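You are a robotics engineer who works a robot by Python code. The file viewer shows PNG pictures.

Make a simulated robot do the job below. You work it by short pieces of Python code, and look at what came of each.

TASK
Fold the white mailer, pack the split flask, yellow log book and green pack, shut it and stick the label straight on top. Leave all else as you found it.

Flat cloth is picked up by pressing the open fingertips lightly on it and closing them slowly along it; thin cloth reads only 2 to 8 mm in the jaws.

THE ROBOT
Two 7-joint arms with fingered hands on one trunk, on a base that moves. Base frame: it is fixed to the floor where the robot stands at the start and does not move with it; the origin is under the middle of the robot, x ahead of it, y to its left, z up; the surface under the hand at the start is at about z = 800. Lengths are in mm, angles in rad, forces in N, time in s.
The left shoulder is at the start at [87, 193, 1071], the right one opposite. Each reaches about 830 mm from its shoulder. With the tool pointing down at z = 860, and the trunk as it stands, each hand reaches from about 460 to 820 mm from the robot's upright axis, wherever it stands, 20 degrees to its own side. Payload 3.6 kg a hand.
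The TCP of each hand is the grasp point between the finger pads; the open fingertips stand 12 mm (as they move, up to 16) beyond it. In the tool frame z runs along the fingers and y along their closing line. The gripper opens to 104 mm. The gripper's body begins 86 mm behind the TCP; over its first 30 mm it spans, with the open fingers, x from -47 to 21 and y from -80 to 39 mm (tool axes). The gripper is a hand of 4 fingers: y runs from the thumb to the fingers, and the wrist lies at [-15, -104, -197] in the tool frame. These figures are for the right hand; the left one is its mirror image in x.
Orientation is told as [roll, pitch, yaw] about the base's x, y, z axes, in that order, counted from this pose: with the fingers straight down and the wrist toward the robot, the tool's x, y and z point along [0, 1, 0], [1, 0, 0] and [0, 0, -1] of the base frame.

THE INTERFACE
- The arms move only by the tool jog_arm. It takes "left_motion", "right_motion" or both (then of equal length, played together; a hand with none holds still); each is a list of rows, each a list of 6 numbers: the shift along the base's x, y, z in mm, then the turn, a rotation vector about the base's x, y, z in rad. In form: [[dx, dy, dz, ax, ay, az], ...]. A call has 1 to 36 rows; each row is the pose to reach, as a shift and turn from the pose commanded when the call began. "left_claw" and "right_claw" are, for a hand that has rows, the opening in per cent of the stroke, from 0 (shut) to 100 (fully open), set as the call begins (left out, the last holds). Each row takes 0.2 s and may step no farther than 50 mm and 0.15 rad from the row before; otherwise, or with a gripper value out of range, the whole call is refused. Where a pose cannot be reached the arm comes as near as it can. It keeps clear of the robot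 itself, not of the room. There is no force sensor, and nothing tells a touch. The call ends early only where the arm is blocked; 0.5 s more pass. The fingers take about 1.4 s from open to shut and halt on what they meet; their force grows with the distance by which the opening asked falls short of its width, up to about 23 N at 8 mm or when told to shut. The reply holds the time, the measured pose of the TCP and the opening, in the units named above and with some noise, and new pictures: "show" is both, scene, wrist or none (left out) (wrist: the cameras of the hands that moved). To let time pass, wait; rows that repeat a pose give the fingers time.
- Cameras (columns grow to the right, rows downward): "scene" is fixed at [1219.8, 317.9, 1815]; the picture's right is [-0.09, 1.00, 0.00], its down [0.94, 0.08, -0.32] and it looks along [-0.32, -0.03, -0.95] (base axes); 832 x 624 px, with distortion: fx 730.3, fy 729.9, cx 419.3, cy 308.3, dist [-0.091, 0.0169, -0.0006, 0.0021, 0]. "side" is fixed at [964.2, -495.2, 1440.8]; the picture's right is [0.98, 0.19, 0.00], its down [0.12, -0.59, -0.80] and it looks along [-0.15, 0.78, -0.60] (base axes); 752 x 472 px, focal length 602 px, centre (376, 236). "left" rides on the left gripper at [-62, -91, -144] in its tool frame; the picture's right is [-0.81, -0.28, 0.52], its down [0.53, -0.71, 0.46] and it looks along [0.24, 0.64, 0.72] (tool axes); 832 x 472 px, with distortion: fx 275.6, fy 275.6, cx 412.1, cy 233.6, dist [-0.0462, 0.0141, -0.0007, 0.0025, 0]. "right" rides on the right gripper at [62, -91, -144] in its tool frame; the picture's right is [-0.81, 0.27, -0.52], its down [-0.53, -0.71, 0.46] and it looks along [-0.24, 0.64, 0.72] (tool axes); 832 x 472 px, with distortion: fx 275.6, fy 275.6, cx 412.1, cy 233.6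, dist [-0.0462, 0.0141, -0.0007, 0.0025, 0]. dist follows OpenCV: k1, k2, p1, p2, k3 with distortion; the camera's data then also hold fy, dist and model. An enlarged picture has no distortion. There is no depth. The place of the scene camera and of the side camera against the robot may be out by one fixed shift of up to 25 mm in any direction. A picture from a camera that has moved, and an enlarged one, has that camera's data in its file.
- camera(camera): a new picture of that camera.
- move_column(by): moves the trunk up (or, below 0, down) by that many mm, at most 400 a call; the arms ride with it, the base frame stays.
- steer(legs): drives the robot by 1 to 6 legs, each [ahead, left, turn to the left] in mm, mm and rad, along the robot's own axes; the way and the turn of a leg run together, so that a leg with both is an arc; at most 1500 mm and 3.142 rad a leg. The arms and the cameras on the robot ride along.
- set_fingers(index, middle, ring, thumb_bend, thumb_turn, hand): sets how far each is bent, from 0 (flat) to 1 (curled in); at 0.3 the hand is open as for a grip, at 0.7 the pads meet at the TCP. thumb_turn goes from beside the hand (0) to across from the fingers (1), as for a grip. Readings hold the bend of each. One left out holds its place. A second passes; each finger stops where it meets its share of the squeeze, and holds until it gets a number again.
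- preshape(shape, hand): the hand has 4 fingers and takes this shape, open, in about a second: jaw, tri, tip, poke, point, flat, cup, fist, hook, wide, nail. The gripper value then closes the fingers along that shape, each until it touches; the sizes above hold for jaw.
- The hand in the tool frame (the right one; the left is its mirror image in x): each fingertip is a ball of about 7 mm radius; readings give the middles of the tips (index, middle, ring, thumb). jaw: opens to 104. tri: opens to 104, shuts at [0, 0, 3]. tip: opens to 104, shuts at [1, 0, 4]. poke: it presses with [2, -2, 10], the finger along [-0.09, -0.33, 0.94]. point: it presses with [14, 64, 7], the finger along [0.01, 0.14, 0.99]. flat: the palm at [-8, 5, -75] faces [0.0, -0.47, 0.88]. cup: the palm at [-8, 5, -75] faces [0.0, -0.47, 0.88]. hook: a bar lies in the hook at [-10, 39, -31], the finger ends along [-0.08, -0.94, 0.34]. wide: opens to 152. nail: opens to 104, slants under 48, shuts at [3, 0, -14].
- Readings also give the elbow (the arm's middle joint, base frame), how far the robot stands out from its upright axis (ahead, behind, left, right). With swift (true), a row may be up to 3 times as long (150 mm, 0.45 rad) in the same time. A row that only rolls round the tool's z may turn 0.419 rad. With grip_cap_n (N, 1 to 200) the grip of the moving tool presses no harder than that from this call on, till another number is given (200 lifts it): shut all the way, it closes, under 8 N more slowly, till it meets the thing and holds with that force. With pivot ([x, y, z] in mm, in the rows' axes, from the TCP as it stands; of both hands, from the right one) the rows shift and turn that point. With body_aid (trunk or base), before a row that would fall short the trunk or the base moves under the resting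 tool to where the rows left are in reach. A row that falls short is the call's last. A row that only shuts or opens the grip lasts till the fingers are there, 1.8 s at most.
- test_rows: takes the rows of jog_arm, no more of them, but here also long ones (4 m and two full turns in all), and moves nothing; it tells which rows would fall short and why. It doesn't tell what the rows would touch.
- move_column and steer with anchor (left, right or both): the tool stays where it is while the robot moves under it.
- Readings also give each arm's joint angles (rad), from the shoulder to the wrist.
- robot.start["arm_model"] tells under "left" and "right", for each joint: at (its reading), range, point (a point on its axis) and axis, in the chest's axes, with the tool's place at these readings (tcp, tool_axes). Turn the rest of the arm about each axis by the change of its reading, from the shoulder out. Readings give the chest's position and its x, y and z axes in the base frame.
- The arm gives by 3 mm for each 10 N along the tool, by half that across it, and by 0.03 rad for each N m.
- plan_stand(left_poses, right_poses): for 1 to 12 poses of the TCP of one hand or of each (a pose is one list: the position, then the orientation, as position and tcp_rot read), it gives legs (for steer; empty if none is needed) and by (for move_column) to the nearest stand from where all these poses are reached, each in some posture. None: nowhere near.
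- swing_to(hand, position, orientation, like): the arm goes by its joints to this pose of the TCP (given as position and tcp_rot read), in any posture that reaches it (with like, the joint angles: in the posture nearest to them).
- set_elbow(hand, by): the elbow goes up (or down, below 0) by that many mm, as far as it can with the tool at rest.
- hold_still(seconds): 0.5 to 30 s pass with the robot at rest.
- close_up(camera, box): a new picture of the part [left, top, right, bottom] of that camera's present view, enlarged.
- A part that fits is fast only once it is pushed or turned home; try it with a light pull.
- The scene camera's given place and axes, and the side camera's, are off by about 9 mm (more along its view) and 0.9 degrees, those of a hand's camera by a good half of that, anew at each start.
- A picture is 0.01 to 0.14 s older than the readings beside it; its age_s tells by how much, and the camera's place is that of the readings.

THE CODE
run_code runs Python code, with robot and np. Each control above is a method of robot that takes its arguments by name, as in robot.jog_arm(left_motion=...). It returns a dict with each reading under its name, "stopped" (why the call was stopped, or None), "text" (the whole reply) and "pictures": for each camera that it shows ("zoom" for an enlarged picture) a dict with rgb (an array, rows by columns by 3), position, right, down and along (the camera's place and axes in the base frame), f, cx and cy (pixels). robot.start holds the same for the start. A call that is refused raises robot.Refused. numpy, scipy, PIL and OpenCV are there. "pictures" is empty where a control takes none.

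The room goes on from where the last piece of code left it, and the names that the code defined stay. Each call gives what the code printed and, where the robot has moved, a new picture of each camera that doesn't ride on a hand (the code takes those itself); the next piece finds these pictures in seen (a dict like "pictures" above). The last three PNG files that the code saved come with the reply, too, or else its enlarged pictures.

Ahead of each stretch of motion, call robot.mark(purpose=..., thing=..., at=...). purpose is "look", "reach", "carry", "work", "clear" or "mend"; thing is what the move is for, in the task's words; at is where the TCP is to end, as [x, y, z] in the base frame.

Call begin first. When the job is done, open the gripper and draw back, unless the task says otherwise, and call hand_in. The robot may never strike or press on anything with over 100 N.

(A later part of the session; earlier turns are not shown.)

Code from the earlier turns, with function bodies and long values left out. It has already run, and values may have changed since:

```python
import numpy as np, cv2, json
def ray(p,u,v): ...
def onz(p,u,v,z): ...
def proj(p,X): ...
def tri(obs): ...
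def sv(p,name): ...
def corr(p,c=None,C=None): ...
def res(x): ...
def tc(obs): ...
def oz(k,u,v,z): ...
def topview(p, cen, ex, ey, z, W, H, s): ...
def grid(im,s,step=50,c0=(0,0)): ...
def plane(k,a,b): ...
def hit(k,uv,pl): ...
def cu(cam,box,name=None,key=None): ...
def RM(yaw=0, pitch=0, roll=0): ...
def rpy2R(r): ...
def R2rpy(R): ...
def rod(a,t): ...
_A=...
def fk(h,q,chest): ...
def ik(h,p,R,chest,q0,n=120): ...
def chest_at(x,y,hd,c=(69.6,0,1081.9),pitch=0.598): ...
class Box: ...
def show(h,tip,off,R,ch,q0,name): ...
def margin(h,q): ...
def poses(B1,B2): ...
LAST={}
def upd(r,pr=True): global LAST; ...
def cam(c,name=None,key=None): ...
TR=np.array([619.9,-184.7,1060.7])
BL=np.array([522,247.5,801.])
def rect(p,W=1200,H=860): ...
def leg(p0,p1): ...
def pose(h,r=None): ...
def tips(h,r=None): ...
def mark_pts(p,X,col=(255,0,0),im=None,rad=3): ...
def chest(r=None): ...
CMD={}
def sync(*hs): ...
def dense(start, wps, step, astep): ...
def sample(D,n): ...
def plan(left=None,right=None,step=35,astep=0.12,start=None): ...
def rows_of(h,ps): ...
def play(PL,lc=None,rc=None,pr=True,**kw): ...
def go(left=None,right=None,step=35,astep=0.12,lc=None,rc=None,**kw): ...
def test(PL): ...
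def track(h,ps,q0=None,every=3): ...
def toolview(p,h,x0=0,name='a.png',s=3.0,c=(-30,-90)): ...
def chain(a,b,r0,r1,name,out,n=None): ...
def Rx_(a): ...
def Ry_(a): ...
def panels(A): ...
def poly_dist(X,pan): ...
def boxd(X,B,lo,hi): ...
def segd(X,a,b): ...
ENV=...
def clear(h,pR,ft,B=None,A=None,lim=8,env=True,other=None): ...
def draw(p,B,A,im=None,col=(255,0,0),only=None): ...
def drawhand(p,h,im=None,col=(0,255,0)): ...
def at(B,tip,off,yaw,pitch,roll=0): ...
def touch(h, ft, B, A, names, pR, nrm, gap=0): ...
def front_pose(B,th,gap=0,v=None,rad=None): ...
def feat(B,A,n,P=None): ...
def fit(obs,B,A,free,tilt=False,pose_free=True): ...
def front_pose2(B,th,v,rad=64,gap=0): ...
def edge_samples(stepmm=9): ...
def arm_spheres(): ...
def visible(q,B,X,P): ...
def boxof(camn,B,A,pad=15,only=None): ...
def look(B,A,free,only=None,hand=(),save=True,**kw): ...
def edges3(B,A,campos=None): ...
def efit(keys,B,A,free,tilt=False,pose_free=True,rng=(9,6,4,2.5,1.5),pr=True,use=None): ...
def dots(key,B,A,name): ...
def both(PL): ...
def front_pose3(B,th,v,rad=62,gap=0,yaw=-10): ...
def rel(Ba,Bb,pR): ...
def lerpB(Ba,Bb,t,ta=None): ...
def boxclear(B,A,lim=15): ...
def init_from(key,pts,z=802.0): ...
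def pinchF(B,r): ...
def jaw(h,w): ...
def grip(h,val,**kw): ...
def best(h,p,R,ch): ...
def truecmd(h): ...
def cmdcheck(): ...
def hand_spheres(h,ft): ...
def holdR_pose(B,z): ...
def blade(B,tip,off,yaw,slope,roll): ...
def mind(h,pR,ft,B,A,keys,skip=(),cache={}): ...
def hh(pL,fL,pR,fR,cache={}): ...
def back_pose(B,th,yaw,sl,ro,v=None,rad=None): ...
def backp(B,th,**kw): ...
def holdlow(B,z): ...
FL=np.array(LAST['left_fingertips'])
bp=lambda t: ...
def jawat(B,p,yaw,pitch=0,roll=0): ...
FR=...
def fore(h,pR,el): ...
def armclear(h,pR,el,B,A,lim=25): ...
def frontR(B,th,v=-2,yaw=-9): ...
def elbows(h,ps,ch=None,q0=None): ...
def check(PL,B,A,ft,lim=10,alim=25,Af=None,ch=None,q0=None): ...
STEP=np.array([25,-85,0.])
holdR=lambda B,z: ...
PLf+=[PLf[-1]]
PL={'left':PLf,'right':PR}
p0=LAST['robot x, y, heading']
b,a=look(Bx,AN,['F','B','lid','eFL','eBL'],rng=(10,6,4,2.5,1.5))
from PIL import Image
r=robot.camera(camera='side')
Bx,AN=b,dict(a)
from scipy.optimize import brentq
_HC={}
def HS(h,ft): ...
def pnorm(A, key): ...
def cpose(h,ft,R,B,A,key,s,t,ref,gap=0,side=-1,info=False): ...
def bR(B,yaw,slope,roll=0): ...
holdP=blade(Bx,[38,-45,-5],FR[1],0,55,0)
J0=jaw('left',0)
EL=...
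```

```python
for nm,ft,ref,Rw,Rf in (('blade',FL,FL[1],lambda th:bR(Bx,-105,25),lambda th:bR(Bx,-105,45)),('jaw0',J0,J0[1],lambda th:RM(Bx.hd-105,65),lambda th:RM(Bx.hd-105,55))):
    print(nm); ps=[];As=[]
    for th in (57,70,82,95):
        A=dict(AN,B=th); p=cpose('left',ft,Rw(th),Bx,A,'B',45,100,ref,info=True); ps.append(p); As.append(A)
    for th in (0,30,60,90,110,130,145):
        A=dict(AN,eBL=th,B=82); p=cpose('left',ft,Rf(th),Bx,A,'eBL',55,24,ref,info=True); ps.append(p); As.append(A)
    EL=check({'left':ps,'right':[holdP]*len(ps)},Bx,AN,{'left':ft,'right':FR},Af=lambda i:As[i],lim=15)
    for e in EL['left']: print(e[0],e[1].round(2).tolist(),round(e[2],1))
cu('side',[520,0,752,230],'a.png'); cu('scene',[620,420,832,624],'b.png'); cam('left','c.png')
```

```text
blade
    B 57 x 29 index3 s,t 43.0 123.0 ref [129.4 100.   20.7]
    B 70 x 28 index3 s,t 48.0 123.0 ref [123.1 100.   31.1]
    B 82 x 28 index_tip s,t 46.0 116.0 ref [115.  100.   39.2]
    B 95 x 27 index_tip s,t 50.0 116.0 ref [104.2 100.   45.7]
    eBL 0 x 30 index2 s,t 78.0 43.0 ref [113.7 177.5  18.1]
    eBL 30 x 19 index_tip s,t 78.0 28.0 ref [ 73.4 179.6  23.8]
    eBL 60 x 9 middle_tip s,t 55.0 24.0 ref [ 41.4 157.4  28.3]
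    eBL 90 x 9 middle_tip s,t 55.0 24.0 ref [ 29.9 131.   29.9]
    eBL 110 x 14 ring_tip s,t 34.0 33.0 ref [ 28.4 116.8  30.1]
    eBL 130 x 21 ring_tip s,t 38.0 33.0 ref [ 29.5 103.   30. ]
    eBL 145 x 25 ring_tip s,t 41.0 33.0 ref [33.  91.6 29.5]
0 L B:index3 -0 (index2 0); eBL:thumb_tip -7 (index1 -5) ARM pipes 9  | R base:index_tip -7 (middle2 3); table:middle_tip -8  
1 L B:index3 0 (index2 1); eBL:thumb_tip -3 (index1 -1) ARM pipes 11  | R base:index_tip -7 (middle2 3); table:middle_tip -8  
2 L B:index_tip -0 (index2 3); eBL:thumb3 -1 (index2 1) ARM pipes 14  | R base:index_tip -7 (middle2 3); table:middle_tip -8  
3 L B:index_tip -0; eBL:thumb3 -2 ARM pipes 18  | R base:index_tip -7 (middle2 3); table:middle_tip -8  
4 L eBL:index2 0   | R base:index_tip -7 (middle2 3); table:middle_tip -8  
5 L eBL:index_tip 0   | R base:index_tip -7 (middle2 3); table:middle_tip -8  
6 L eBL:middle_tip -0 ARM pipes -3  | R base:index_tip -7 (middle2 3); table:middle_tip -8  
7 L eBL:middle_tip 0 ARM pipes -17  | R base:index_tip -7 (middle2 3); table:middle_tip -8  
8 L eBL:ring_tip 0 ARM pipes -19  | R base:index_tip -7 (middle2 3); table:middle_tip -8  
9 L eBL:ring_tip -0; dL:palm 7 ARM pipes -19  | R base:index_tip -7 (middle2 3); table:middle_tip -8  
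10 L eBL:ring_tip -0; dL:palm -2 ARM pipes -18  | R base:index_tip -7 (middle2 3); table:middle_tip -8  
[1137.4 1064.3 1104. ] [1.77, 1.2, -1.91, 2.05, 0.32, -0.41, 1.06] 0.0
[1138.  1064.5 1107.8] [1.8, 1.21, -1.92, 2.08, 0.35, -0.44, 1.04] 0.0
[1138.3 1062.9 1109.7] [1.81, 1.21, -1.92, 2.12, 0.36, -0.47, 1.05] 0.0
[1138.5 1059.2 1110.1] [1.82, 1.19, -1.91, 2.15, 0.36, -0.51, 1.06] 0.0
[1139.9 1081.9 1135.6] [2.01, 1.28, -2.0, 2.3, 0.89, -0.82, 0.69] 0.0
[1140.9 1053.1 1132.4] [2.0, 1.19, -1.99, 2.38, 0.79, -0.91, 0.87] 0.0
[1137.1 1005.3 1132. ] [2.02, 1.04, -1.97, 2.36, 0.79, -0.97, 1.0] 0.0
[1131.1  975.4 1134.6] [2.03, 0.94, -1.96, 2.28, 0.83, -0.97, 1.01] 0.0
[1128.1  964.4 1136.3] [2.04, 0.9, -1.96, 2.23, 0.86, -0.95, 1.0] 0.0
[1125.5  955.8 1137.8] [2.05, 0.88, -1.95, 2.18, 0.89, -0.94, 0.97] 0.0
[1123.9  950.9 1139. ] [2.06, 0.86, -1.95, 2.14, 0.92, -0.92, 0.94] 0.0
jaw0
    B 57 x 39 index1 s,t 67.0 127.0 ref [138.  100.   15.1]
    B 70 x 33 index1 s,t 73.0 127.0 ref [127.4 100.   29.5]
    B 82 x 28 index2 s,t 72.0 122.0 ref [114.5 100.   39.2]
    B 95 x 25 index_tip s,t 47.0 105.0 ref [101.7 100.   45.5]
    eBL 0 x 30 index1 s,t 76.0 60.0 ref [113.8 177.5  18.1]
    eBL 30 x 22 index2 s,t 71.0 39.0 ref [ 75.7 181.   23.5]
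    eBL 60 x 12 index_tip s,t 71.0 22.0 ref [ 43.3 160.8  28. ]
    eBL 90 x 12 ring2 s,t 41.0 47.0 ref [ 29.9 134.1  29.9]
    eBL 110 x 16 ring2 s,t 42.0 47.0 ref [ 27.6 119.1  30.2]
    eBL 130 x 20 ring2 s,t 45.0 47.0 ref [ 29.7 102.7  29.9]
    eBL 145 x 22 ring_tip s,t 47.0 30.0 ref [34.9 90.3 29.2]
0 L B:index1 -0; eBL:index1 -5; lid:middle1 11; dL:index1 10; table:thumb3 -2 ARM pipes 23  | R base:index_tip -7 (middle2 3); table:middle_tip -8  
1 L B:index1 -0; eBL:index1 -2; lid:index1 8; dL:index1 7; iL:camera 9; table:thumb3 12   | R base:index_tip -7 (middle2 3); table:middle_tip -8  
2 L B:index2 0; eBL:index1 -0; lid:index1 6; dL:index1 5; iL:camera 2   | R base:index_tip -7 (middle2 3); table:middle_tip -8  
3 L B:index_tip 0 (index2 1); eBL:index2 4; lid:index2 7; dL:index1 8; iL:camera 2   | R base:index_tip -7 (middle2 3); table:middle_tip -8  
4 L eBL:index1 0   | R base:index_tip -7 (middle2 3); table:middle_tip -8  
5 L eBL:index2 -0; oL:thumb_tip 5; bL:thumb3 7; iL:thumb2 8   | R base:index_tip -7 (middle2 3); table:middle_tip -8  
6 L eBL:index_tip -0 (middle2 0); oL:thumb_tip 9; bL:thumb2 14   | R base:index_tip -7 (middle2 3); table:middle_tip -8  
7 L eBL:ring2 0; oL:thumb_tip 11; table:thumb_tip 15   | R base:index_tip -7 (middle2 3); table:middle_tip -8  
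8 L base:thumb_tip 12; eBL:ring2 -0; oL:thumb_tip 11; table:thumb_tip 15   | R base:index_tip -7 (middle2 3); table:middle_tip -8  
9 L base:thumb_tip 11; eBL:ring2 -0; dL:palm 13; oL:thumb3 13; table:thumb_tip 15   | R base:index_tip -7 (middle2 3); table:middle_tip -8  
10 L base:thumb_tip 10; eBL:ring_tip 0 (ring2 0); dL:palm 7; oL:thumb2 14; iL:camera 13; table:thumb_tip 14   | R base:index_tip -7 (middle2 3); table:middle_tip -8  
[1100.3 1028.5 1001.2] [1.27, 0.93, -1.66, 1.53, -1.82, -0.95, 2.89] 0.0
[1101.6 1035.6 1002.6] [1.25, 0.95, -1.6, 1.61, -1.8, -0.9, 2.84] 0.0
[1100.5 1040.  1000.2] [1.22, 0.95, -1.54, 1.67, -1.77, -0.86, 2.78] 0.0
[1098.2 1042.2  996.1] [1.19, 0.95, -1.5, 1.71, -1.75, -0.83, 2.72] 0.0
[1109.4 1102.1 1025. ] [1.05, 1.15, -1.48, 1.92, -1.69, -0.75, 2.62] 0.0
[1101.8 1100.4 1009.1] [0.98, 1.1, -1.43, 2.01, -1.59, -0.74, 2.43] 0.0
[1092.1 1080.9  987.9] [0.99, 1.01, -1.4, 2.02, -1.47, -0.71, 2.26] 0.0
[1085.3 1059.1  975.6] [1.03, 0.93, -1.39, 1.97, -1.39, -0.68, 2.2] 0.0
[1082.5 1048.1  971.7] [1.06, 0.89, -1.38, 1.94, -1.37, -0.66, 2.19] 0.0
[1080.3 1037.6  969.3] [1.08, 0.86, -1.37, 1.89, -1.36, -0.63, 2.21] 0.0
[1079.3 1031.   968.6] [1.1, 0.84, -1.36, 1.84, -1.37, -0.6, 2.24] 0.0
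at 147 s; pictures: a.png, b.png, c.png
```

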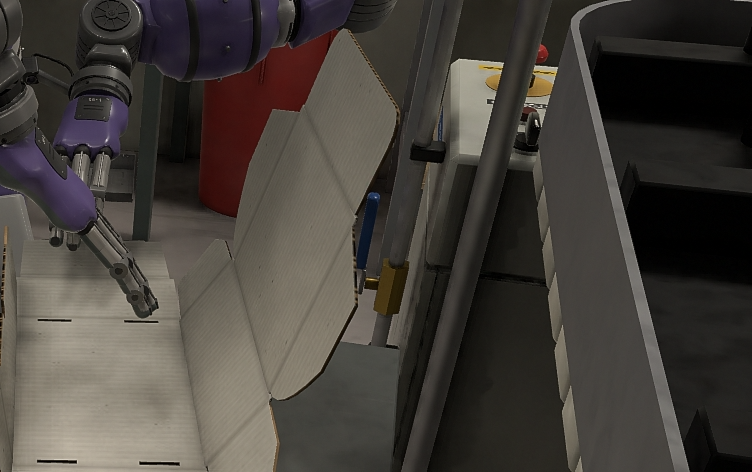

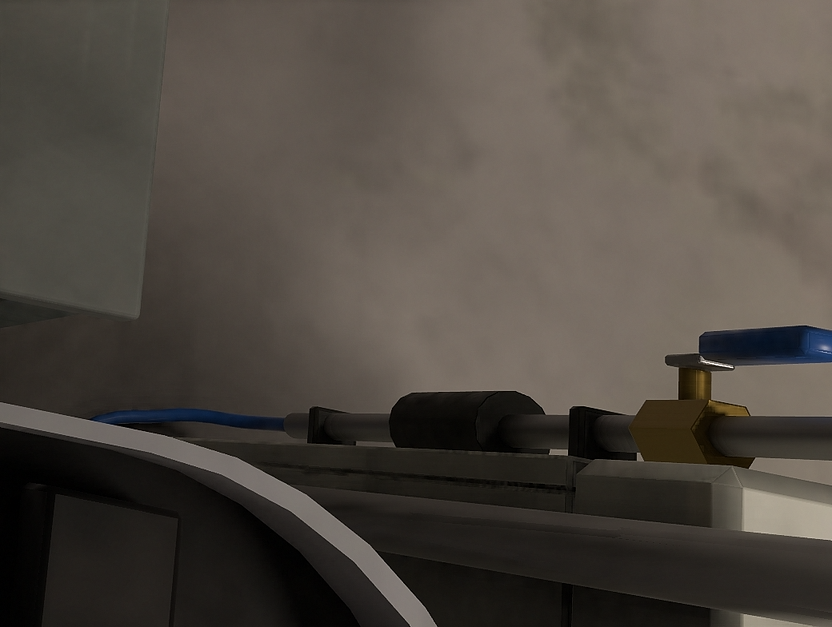

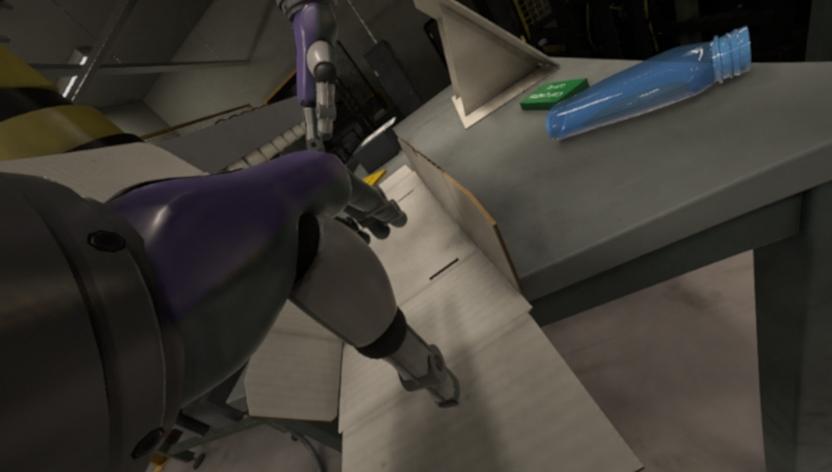

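```python
ch2=chest_at(554,1040,-63.6,(54.5,0,1166),0.507)
q0={h:LAST[h+'_joint angles'] for h in('left','right')}
def ear_path(h,ft,ref,B,A,key,ths,yaws,slopes,s=55,t=22,gap=0,info=True,rolls=None):
    ps=[];As=[]
    for i,th in enumerate(ths):
        A_=dict(A); A_[key]=th
        R=bR(B,np.interp(th,[0,145],yaws),np.interp(th,[0,145],slopes),0 if rolls is None else np.interp(th,[0,145],rolls))
        ps.append(cpose(h,ft,R,B,A_,key,s,t,ref,gap=gap,info=info)); As.append(A_)
    return ps,As
ths=(0,30,60,90,110,130,145)
def chk(ps,As,lim=15,ch=None,pr=True,hold=None):
    EL=check({'left':ps},Bx,AN,{'left':FL,'right':FR},Af=lambda i:As[i],lim=lim,ch=ch)
    if pr:
        for e in EL['left']: print('    ',e[0],e[1].round(2).tolist(),round(e[2],1))
    print('hh',[round(hh(p,FL,holdP,FR)) for p in ps])
ps,As=ear_path('left',FL,FL[1],Bx,dict(AN,F=82),'eFL',ths,(-90,-100),(48,48),t=20); chk(ps,As,ch=ch2)
ps=[];As=[]
for th,t_ in ((57,55),(70,52),(82,50),(95,50)):
    A=dict(AN,B=th,eFL=88); ps.append(cpose('left',FL,bR(Bx,-112,25),Bx,A,'B',t_,100,FL[1],info=True)); As.append(A)
chk(ps,As,ch=ch2)
ps,As=ear_path('left',FL,FL[1],Bx,dict(AN,B=82,eFL=88),'eBL',ths,(-105,-88),(40,44),t=20); chk(ps,As,ch=ch2)
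q,e,an,P=ik('right',*holdP,ch2,q0['right']); print(q.round(2).tolist(),e,np.linalg.norm(P[5]-P[1]),P[3])
```

```text
eFL 0 x 33 ring2 s,t 80.0 43.0 ref [-116.6  177.5   13.7]
    eFL 30 x 24 ring_tip s,t 72.0 24.0 ref [-77.3 182.3  19.2]
    eFL 60 x 15 ring_tip s,t 77.0 24.0 ref [-43.8 162.6  23.9]
    eFL 90 x 9 middle_tip s,t 55.0 20.0 ref [-29.3 131.   26. ]
    eFL 110 x 9 middle_tip s,t 55.0 20.0 ref [-29.7 111.7  25.9]
    eFL 130 x 12 index_tip s,t 32.0 30.0 ref [-34.3  96.5  25.3]
    eFL 145 x 18 index_tip s,t 34.0 30.0 ref [-38.3  87.5  24.7]
0 L eFL:ring2 0; table:middle_tip 10  
1 L eFL:ring_tip -0; oL:middle_tip 12  
2 L eFL:ring_tip 0  
3 L eFL:middle_tip -0  
4 L eFL:middle_tip 0  
5 L eFL:index_tip -0  
6 L eFL:index_tip -0  
     [1005.2  896.9 1054.6] [1.72, 0.58, -1.72, 2.35, 0.68, -1.51, 1.5] 0.0
     [1034.5  942.3 1067.6] [1.72, 0.76, -1.7, 2.4, 0.7, -1.42, 1.36] 0.0
     [1049.4  970.9 1082.8] [1.75, 0.87, -1.66, 2.34, 0.78, -1.29, 1.19] 0.0
     [1050.8  969.2 1090.5] [1.79, 0.88, -1.65, 2.22, 0.86, -1.21, 1.04] 0.0
     [1047.8  959.3 1091.9] [1.8, 0.84, -1.64, 2.14, 0.9, -1.18, 0.97] 0.0
     [1043.8  948.8 1091.9] [1.81, 0.81, -1.64, 2.08, 0.93, -1.16, 0.92] 0.0
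     [1041.   942.  1091.7] [1.81, 0.79, -1.63, 2.04, 0.95, -1.14, 0.89] 0.0
hh [173, 166, 141, 109, 91, 77, 69]
    B 57 x 26 index3 s,t 55.0 124.0 ref [132.7 100.   30.5]
    B 70 x 26 index_tip s,t 50.0 118.0 ref [123.  100.   38.6]
    B 82 x 26 index_tip s,t 51.0 118.0 ref [113.6 100.   44.4]
    B 95 x 25 index_tip s,t 55.0 118.0 ref [101.7 100.   50.5]
0 L B:index3 -0 (index2 2); eBL:thumb3 -6 (index1 -3); dL:index2 15  
1 L B:index_tip -0 (index2 3); eBL:thumb_tip -7 (index2 -0)  
2 L B:index_tip 0; eBL:thumb_tip -9 (index2 2)  
3 L B:index_tip -0; eBL:thumb_tip -8  
     [1070.4 1035.3 1171.3] [2.32, 1.08, -2.57, 1.74, 0.62, 0.09, 0.88] 0.0
     [1070.4 1037.8 1175.1] [2.35, 1.09, -2.57, 1.78, 0.62, 0.05, 0.89] 0.0
     [1070.5 1039.8 1176.7] [2.36, 1.09, -2.55, 1.82, 0.63, 0.01, 0.88] 0.0
     [1070.6 1042.  1176.8] [2.36, 1.1, -2.53, 1.87, 0.63, -0.04, 0.88] 0.0
hh [153, 149, 144, 135]
    eBL 0 x 29 index3 s,t 75.0 31.0 ref [112.3 177.5  14.3]
    eBL 30 x 20 index_tip s,t 77.0 24.0 ref [ 73.7 180.1  19.7]
    eBL 60 x 9 middle_tip s,t 55.0 20.0 ref [ 40.8 157.4  24.3]
    eBL 90 x 9 middle_tip s,t 55.0 20.0 ref [ 29.3 131.   26. ]
    eBL 110 x 9 ring_tip s,t 34.0 29.0 ref [ 29.6 111.9  25.9]
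    eBL 130 x 15 ring_tip s,t 35.0 29.0 ref [32.3 98.9 25.5]
    eBL 145 x 20 ring_tip s,t 37.0 29.0 ref [36.5 88.8 24.9]
0 L eBL:index3 -0 (index2 0)  
1 L eBL:index_tip -0; oL:middle_tip 13  
2 L eBL:middle_tip -0  
3 L eFL:index_tip 14; eBL:middle_tip -0  
4 L eFL:index_tip 7; eBL:ring_tip 0  
5 L eFL:index2 12; eBL:ring_tip -0  
6 L eBL:ring_tip -0  
     [1065.3 1120.6 1133.4] [1.93, 1.38, -1.94, 2.11, 1.05, -0.6, 0.37] 0.0
     [1067.9 1103.1 1129.5] [1.91, 1.32, -1.92, 2.25, 0.82, -0.74, 0.71] 0.0
     [1070.1 1054.3 1123.6] [1.92, 1.17, -1.9, 2.27, 0.74, -0.88, 0.95] 0.0
     [1066.5 1014.5 1121.9] [1.94, 1.04, -1.88, 2.22, 0.76, -0.96, 1.07] 0.0
     [1062.6  993.5 1122.2] [1.95, 0.97, -1.87, 2.16, 0.79, -0.99, 1.1] 0.0
     [1059.1  979.2 1122.7] [1.96, 0.93, -1.87, 2.11, 0.81, -1.01, 1.13] 0.0
     [1056.5  970.  1123.2] [1.96, 0.9, -1.86, 2.07, 0.84, -1.02, 1.15] 0.0
hh [201, 183, 148, 120, 102, 91, 82]
[1.84, -0.16, -1.06, 0.13, 1.26, -1.22, -1.04] 20.45919507447742 601.4274340453829 [ 591.8  643.  1082.2]
at 147 s; pictures: none, as the robot has not moved
```

```python
TL=[]
TL+=ear_path('left',FL,FL[1],Bx,dict(AN,F=82),'eFL',(0,30,90,145),(-90,-100),(48,48),t=20,info=False)[0]
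TL+=[cpose('left',FL,bR(Bx,-100,25),Bx,dict(AN,B=th),'B',52,100,FL[1]) for th in(57,95)]
TL+=ear_path('left',FL,FL[1],Bx,dict(AN,B=82),'eBL',(0,60,145),(-105,-88),(40,44),t=20,info=False)[0]
TL+=[jawat(Bx,[-10,280,0],-90,45),jawat(Bx,[-10,170,90],-90,45),jawat(Bx,[-10,110,70],-90,25),jawat(Bx,[-10,122,42],-90,-5)]
for st in [(624,1032.5,-63.6),(554,1040,-48),(565,1025,-50),(575,1020,-52),(560,1020,-45)]:
    ch=chest_at(*st,(54.5,0,1166),0.507)
    q,e,an,P=ik('right',*holdP,ch,q0['right']); print(st,'R',q.round(2).tolist(),'ext %.0f'%np.linalg.norm(P[5]-P[1]),'sh',P[1],'el',P[3])
    EL=elbows('left',TL,ch); Q=np.array([e[1] for e in EL]); print('   L qmin',Q.min(0).round(2).tolist(),'qmax',Q.max(0).round(2).tolist(),'elx',max(e[0][0] for e in EL).round(),'err',max(e[2] for e in EL).round(1))
```

```text
(624, 1032.5, -63.6) R [1.63, 0.15, -0.87, 0.77, 1.06, -1.42, -0.84] ext 578 sh [ 483.5  882.4 1156.3] el [ 588.7  612.2 1037.2]
   L qmin [0.87, 0.34, -1.7, 1.95, -1.22, -1.69, 0.64] qmax [1.66, 1.34, -1.4, 2.41, 0.82, -0.56, 1.76] elx 1132.0 err 0.0
(554, 1040, -48) R [1.59, 0.37, -0.8, 0.83, 1.06, -1.41, -0.75] ext 573 sh [ 459.   857.6 1156.3] el [ 571.4  592.2 1033.3]
   L qmin [1.02, 0.29, -1.72, 1.6, -1.09, -1.44, 0.24] qmax [1.9, 0.98, -1.5, 2.2, 1.15, -0.42, 1.8] elx 1053.0 err 0.0
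(565, 1025, -50) R [1.55, 0.38, -0.82, 0.95, 1.06, -1.43, -0.69] ext 561 sh [ 463.7  846.1 1156.3] el [ 562.3  579.5 1024.1]
   L qmin [0.99, 0.32, -1.72, 1.72, -1.14, -1.5, 0.3] qmax [1.86, 1.07, -1.51, 2.29, 1.08, -0.44, 1.82] elx 1064.0 err 0.0
(575, 1020, -52) R [1.55, 0.36, -0.83, 0.98, 1.06, -1.43, -0.68] ext 557 sh [ 467.5  844.7 1156.3] el [ 561.   577.6 1021.7]
   L qmin [0.96, 0.33, -1.72, 1.79, -1.17, -1.55, 0.35] qmax [1.82, 1.13, -1.52, 2.33, 1.02, -0.45, 1.82] elx 1075.0 err 0.0
(560, 1020, -45) R [1.48, 0.51, -0.78, 1.08, 1.08, -1.44, -0.62] ext 544 sh [ 474.7  832.9 1156.3] el [ 552.5  563.8 1015.8]
   L qmin [0.98, 0.26, -1.73, 1.65, -1.12, -1.48, 0.23] qmax [1.88, 0.96, -1.5, 2.24, 1.14, -0.44, 1.78] elx 1053.0 err 0.0
at 147 s; pictures: none, as the robot has not moved
```

```python
robot.mark(purpose='reach',thing='white mailer, front-left ear',at=[float(v) for v in Bx.w(-130,178,20)])
r=robot.steer(legs=[leg((624,1032.5,-1.11),(558,1035,np.radians(-48)))],anchor='both'); upd(r); print(r['robot x, y, heading'],r['chest position'])
r=robot.set_fingers(index=0,middle=0,ring=0,thumb_bend=1,hand='left'); upd(r); sync(); print(r['left_fingertips'],r['left_bend']); cmdcheck()
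b,a=look(Bx,AN,['F','B','lid'],save=False)
```

```text
t 149.8 stopped None
  left [834.7, 664.5, 861.2] [0.0, -21.9, -89.6] w 101.6 q [1.76, 0.67, -1.78, 2.18, 0.13, -0.88, 1.33] el [1042.4, 1039.1, 1068.4]
  right [820.1, 427.1, 925.7] [0.2, 15.8, 8.7] w 50.3 q [1.71, 0.5, -0.8, 1.04, 1.2, -1.58, -0.63] el [544.8, 563.4, 1071.9]
[553.6, 1036.9, -0.841] [592.5, 994.8, 1165.5]
t 151.1 stopped None
  left [834.4, 664.5, 861.1] [0.0, -21.7, -89.5] w 41.8 q [1.76, 0.67, -1.78, 2.18, 0.13, -0.88, 1.33] el [1042.4, 1039.1, 1068.4]
  right [819.9, 426.9, 925.6] [0.2, 15.8, 8.7] w 51.2 q [1.71, 0.5, -0.8, 1.04, 1.2, -1.58, -0.63] el [544.8, 563.4, 1071.9]
[[-10.1, 82.4, -10.8], [10.8, 95.9, -10.5], [33.3, 95.4, -23.3], [-11.7, 25.6, -20.5]] [0.14, 0.08, 0.01, 0.96, 0.76]
left true-mine [-1.5 -0.5  0.4]
right true-mine [ 0.7 -0.4  0.7]
box [894.5 478.6 802.3] 8.55 tilt [0. 0.] {'F': 80.9, 'eFL': -1.8, 'B': 57.4, 'eBL': -3.1, 'eBR': -3.0, 'eFR': -1.1, 'lid': 17.0, 'dL': 1.9} cost 80 n 883
at 151 s; pictures: scene, side, 250_zoom.png, 251_zoom.png
```

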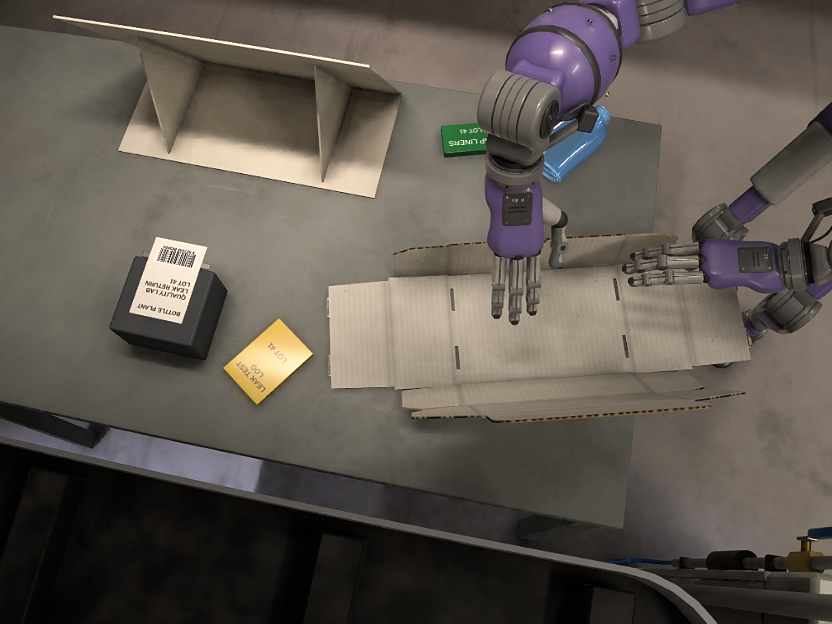

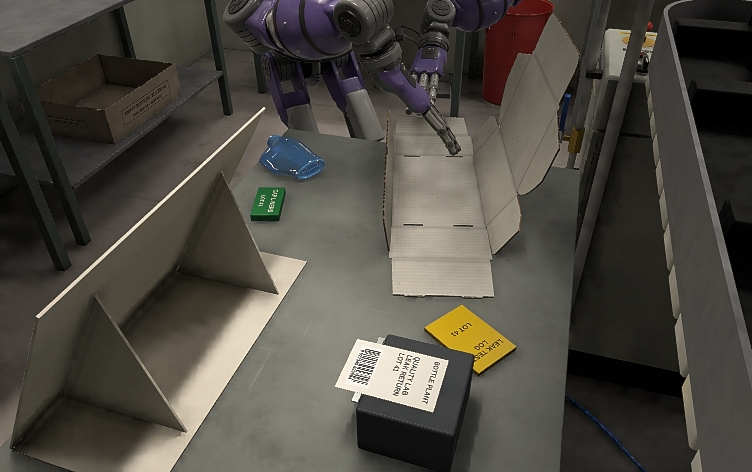

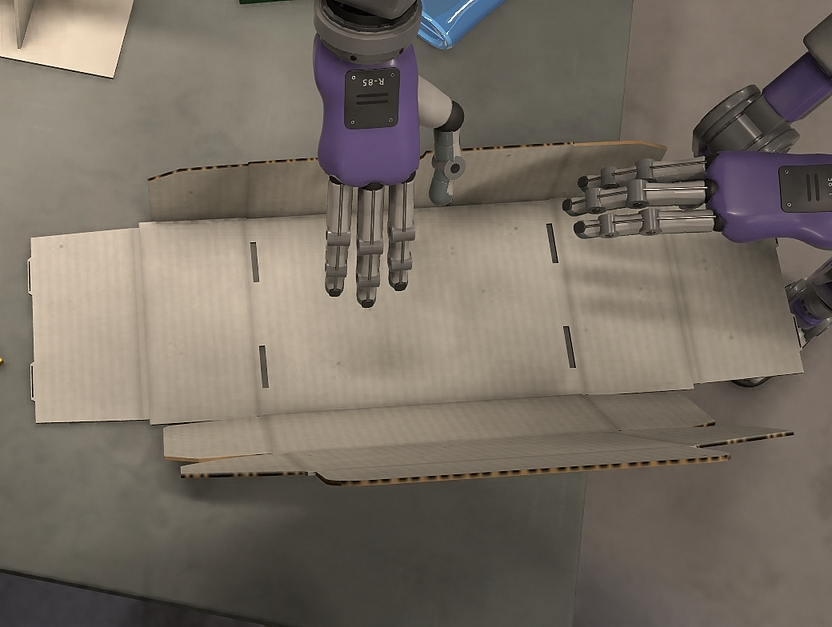

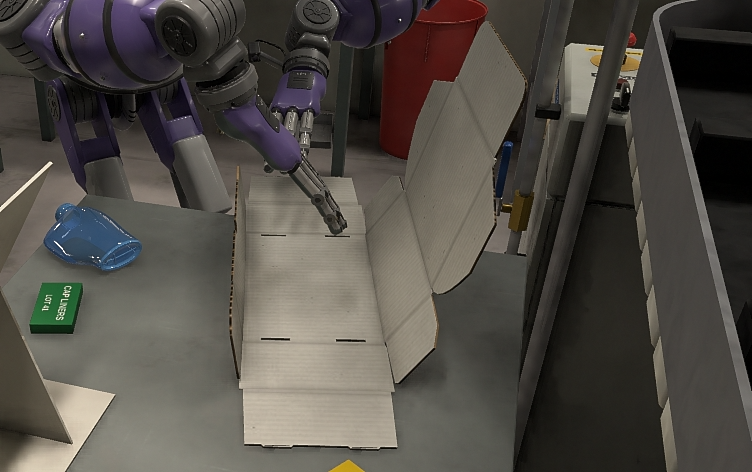

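```python
Bx,AN=b,dict(a)
holdP=blade(Bx,[38,-45,-5],FR[1],0,55,0)
FL2=np.array([[-12,96,-24],[11,105.7,-19.3],[32.5,97.2,-24],[-39,41,-48]])
FL=FL2
Lw=[blade(Bx,[-105,140,120],FL[1],-92,32,0),blade(Bx,[-138,160,95],FL[1],-90,40,0),blade(Bx,[-132,176,20],FL[1],-90,48,0)]
Rw=[blade(Bx,[38,-45,25],FR[1],0,55,0),(*holdP,9)]
PL=plan(left=Lw,right=Rw,step=32); EL=check(PL,Bx,AN,{'left':FL,'right':FR},lim=12); test(PL); print(len(PL['left']))
```

```text
Traceback (most recent call last):
  File "code93", line 7, in <module>
    PL=plan(left=Lw,right=Rw,step=32); EL=check(PL,Bx,AN,{'left':FL,'right':FR},lim=12); test(PL); print(len(PL['left']))
                                          ~~~~~^^^^^^^^^^^^^^^^^^^^^^^^^^^^^^^^^^^^^^^^
  File "code82", line 14, in check
    s_=clear(h,PL[h][i],ft[h],B,A_,lim=lim,other=oth if(h=='left' or 'left' not in PL) else None); s2=armclear(h,PL[h][i],EL[h][i][0],B,A_,alim)
  File "code28", line 72, in clear
    for k,f in ENV.items(): D[k]=f(X)-r
                                 ~^^^
  File "code28", line 61, in <lambda>
    'guide':lambda X:poly_dist(X,(BL+[1,2,0],(TL-BL)/np.linalg.norm(TL-BL),(TR-TL)/np.linalg.norm(TR-TL),[(0,0),(301,0),(301,420),(0,420)]))-2,
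                                              ~~^~~
ValueError: setting an array element with a sequence. The requested array has an inhomogeneous shape after 3 dimensions. The detected shape was (13, 2, 3) + inhomogeneous part.
at 151 s; pictures: none, as the robot has not moved
```

```python
print(BL,TR)
TL=np.array([673.,230,1060])
_gp=(np.array(BL)+[1,2,0],(TL-BL)/np.linalg.norm(TL-BL),(TR-TL)/np.linalg.norm(TR-TL),[(0,0),(301,0),(301,420),(0,420)])
ENV['guide']=lambda X,_g=_gp:poly_dist(X,_g)-2
EL=check(PL,Bx,AN,{'left':FL,'right':FR},lim=12); test(PL); print(len(PL['left']))
```

```text
[522.  247.5 801. ] [ 619.9 -184.7 1060.7]
3 R base:middle_tip 11  
4 R base:middle_tip 3; table:middle_tip 7  
5 L eFL:ring3 10   | R base:middle_tip -4; table:middle_tip -1  
6 L eFL:ring2 10   | R base:index_tip -7 (middle2 3); table:middle_tip -8  
every row is in reach
left fingertips at the last pose, as now bent (base frame): [[712.0, 654.0, 819.0], [735.0, 644.0, 816.0], [758.0, 644.0, 828.0], [702.0, 705.0, 841.0]]
right fingertips at the last pose, as now bent (base frame): [[928.0, 460.0, 805.0], [939.0, 439.0, 797.0], [935.0, 416.0, 805.0], [880.0, 482.0, 845.0]]
7
at 151 s; pictures: scene, side
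```

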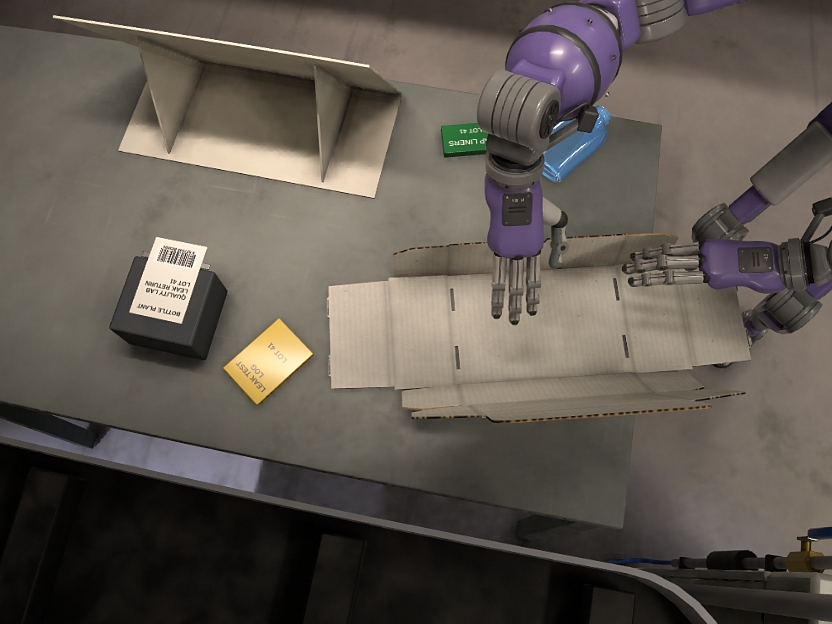

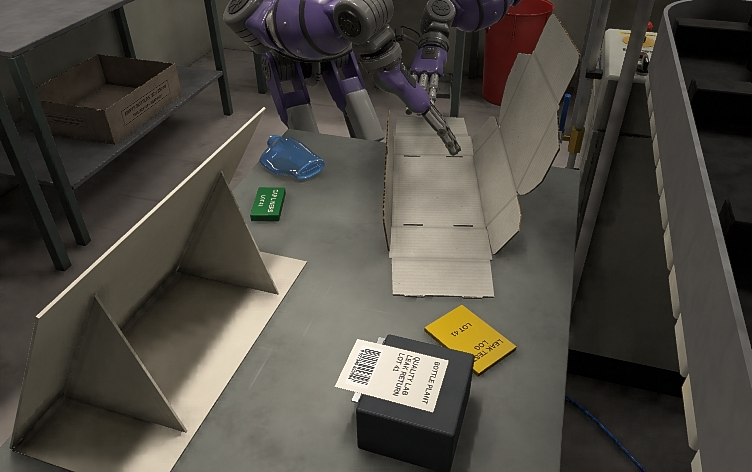

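```python
robot.mark(purpose='reach',thing='white mailer: hold the base, front-left ear',at=[float(v) for v in Lw[-1][0]])
PL=plan(left=Lw,right=Rw,step=24); r=play(PL); print(r['left_fingertips'],r['right_fingertips'])
print(Bx.b(tips('right')[1]) if True else '')
b,a=look(Bx,AN,['F','B','lid','eFL'],hand=('left',))
```

```text
t 153.4 rows 9
  left [709.8 737.1 826. ] err [-1.2 -0.5  0.6] [-0.3 -0.3  0. ] w 58.1 bend [0.0, 0.0, 0.0, 1.0, 0.84] q [1.8, 0.23, -1.76, 2.17, 0.77, -1.46, 1.43] el [982.8, 917.4, 1064.2]
  right [833.  431.4 817.7] err [ 1.6 -2.5  4.5] [ 0.  -1.8 -0.2] w 50.4 bend [0.0, 0.0, 0.0, 0.98, 0.05] q [1.58, 0.41, -0.84, 0.9, 1.12, -1.38, -0.72] el [563.4, 582.6, 1031.0]
[[-10.9, 96.4, -24.1], [10.7, 105.7, -20.1], [32.3, 97.1, -24.3], [-3.9, 24.4, -15.2]] [[12.2, 96.2, -23.9], [-10.3, 108.4, -23.1], [-32.8, 97.2, -23.7], [38.7, 42.0, -47.8]]
[ 42.5 -48.2   5.5]
box [896.6 478.2 802.3] 8.89 tilt [0. 0.] {'F': 80.8, 'eFL': -1.6, 'B': 58.4, 'eBL': -3.1, 'eBR': -3.0, 'eFR': -1.1, 'lid': 16.6, 'dL': 1.9} cost 97 n 1034
at 153 s; pictures: scene, side, a.png, b.png, c.png
```

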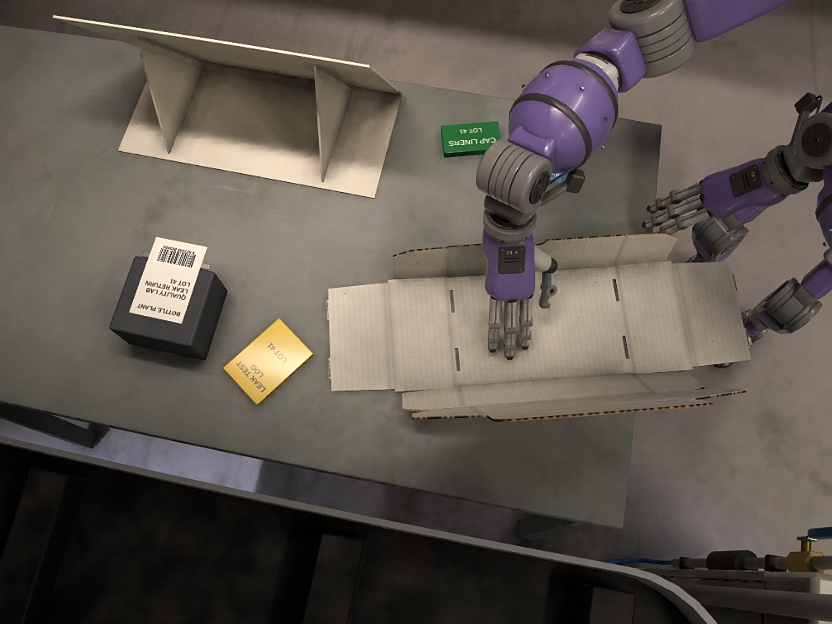

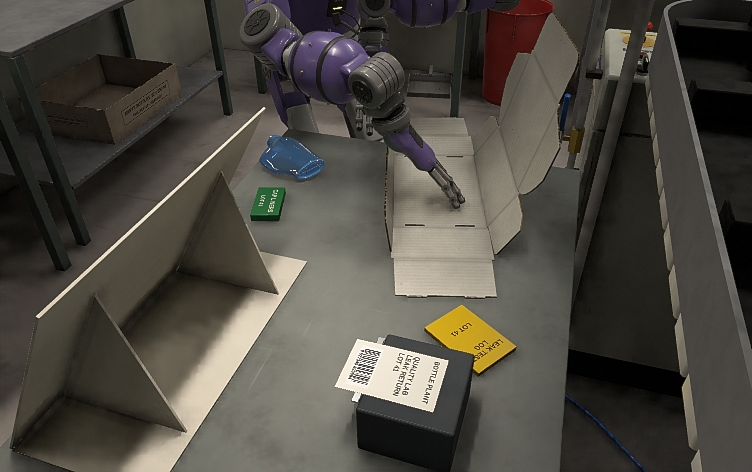

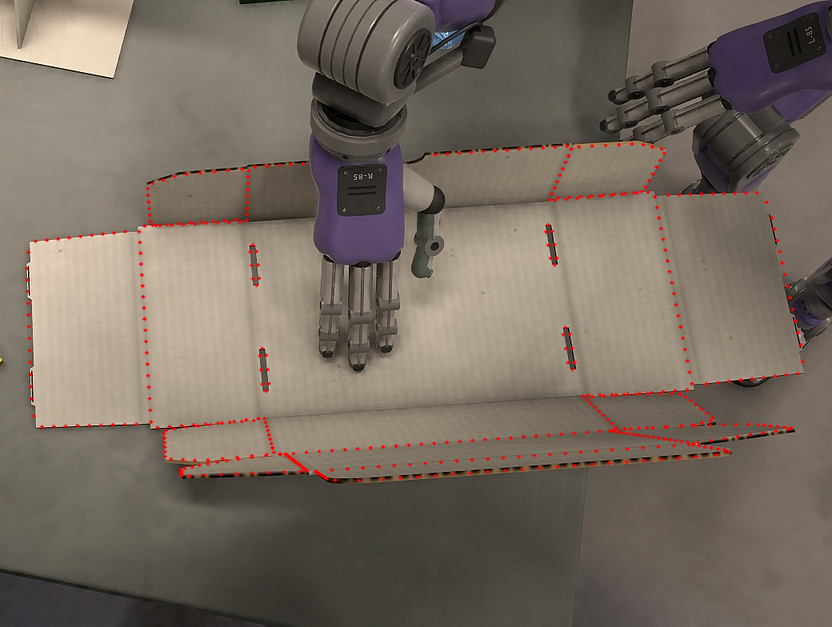

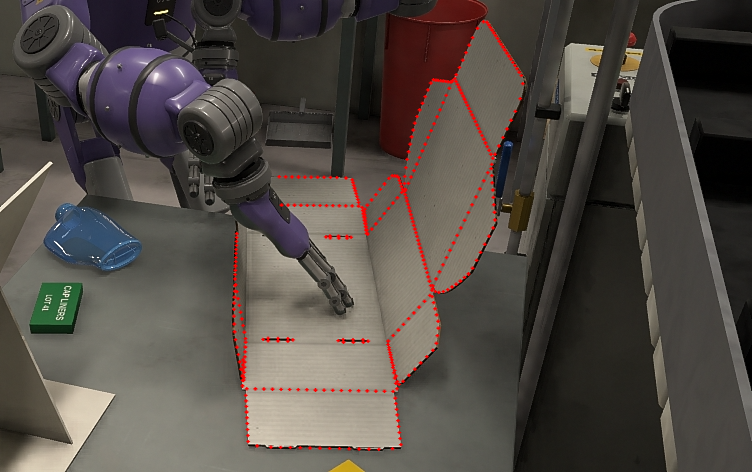

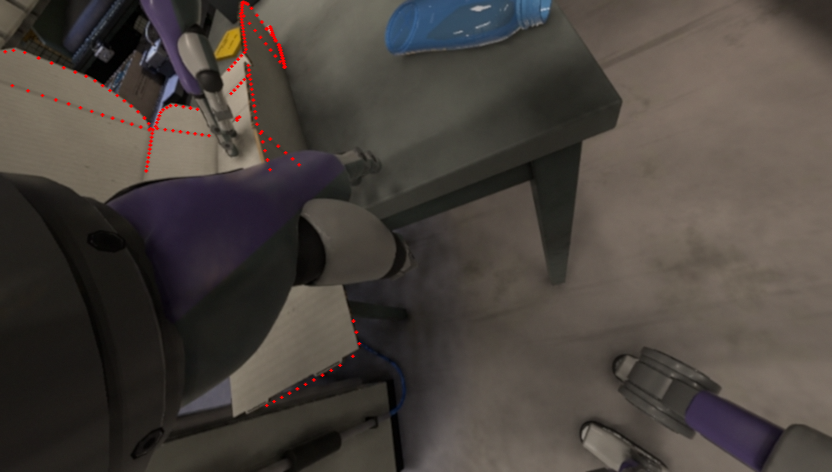

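```python
Bx,AN=b,dict(a)
FL=np.array(LAST['left_fingertips']); FRa=np.array(LAST['right_fingertips'])
ths=(0,15,30,45,60,75,90,105,120,132,144)
ps,As=ear_path('left',FL,FL[1],Bx,dict(AN,F=82),'eFL',ths,(-90,-100),(50,50),t=20)
EL=check({'left':ps},Bx,AN,{'left':FL,'right':FRa},Af=lambda i:As[i],lim=12)
test({'left':ps})
```

```text
eFL 0 x 34 ring2 s,t 80.0 43.0 ref [-117.3  177.5   13.6]
    eFL 15 x 28 ring_tip s,t 67.0 23.0 ref [-96.8 183.   16.5]
    eFL 30 x 25 ring_tip s,t 72.0 23.0 ref [-77.7 182.5  19.2]
    eFL 45 x 20 ring_tip s,t 75.0 23.0 ref [-59.4 175.6  21.7]
    eFL 60 x 15 ring_tip s,t 78.0 23.0 ref [-44.  162.9  23.9]
    eFL 75 x 9 ring_tip s,t 78.0 23.0 ref [-33.5 145.5  25.4]
    eFL 90 x 9 middle_tip s,t 55.0 20.0 ref [-29.3 131.   26. ]
    eFL 105 x 9 middle_tip s,t 55.0 20.0 ref [-29.  116.5  26. ]
    eFL 120 x 9 middle_tip s,t 55.0 20.0 ref [-32.4 102.4  25.5]
    eFL 132 x 13 index_tip s,t 33.0 29.0 ref [-34.8  95.2  25.2]
    eFL 144 x 17 index_tip s,t 34.0 29.0 ref [-38.2  87.9  24.7]
0 L eFL:ring2 0; table:middle_tip 10  
1 L eFL:ring_tip 0 (ring2 1)  
2 L eFL:ring_tip -0  
3 L eFL:ring_tip -0  
4 L eFL:ring_tip 0  
5 L eFL:ring_tip -0  
6 L eFL:middle_tip -0  
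7 L eFL:middle_tip -0  
8 L eFL:middle_tip -0  
9 L eFL:index_tip 0  
10 L eFL:index_tip 0  
every row is in reach
left fingertips at the last pose, as now bent (base frame): [[823.0, 568.0, 833.0], [845.0, 558.0, 827.0], [866.0, 566.0, 833.0], [831.0, 639.0, 842.0]]
at 153 s; pictures: scene, side
```

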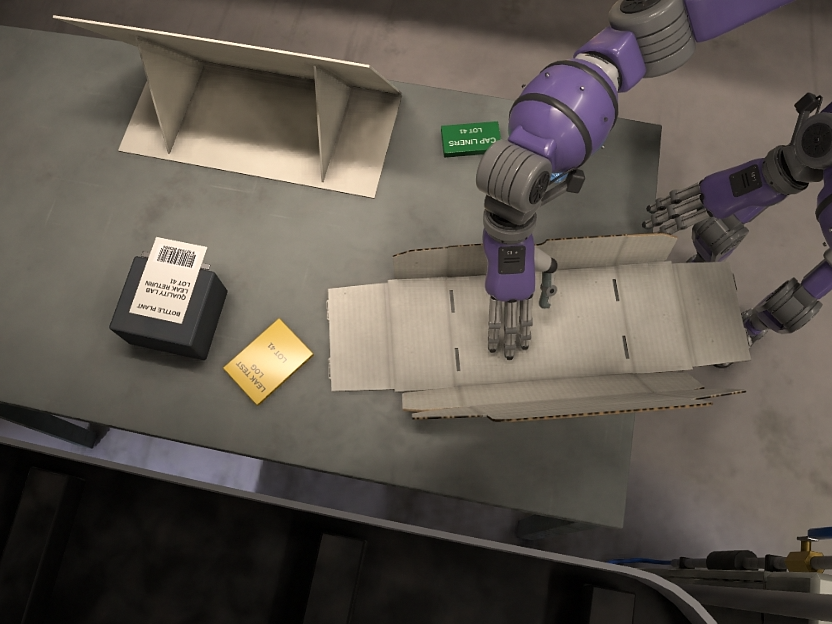

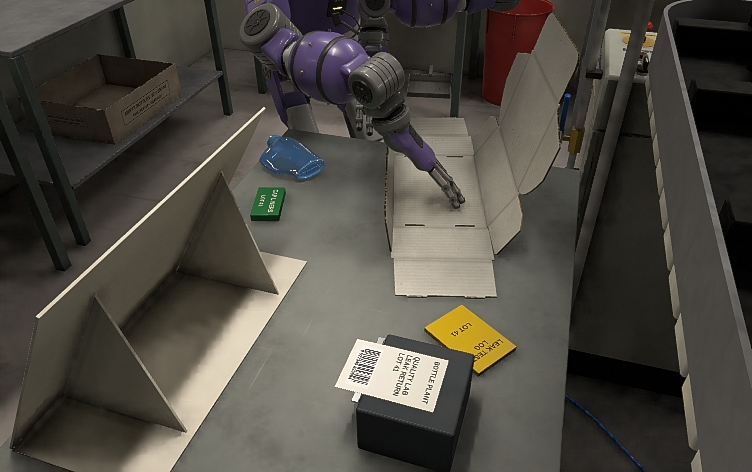

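```python
def ear_path(h,ft,ref,B,A,key,ths,yaws,slopes,ss=(55,47,52,62),t=20,gap=0,info=False):
    ps=[];As=[]
    for i,th in enumerate(ths):
        A_=dict(A); A_[key]=th
        R=bR(B,np.interp(th,[0,145],yaws),np.interp(th,[0,145],slopes),0)
        ps.append(cpose(h,ft,R,B,A_,key,np.interp(th,[0,45,90,145],ss),t,ref,gap=gap,info=info)); As.append(A_)
    return ps,As
ps,As=ear_path('left',FL,FL[1],Bx,dict(AN,F=82),'eFL',ths,(-90,-100),(50,50))
EFL=ps
robot.mark(purpose='work',thing='white mailer: fold the front-left ear in',at=[float(v) for v in ps[-1][0]])
r=go(left=ps,step=16)
b,a=look(Bx,dict(AN,eFL=140),['F','B','lid','eFL'],hand=('right',))
```

```text
t 156.3 rows 12
  left [841.4 661.5 833. ] err [ 0.2 -0.4 -0.6] [-0.4  0.   0. ] w 59.5 bend [0.0, 0.0, 0.0, 1.0, 0.83] q [1.91, 0.39, -1.7, 1.78, 1.1, -1.1, 0.75] el [1015.2, 950.4, 1101.6]
box [900.1 477.2 802.3] 8.54 tilt [0. 0.] {'F': 72.2, 'eFL': 148.0, 'B': 59.5, 'eBL': -3.1, 'eBR': -3.0, 'eFR': -1.1, 'lid': 17.9, 'dL': 1.9} cost 98 n 950
at 156 s; pictures: scene, side, a.png, b.png, c.png
```

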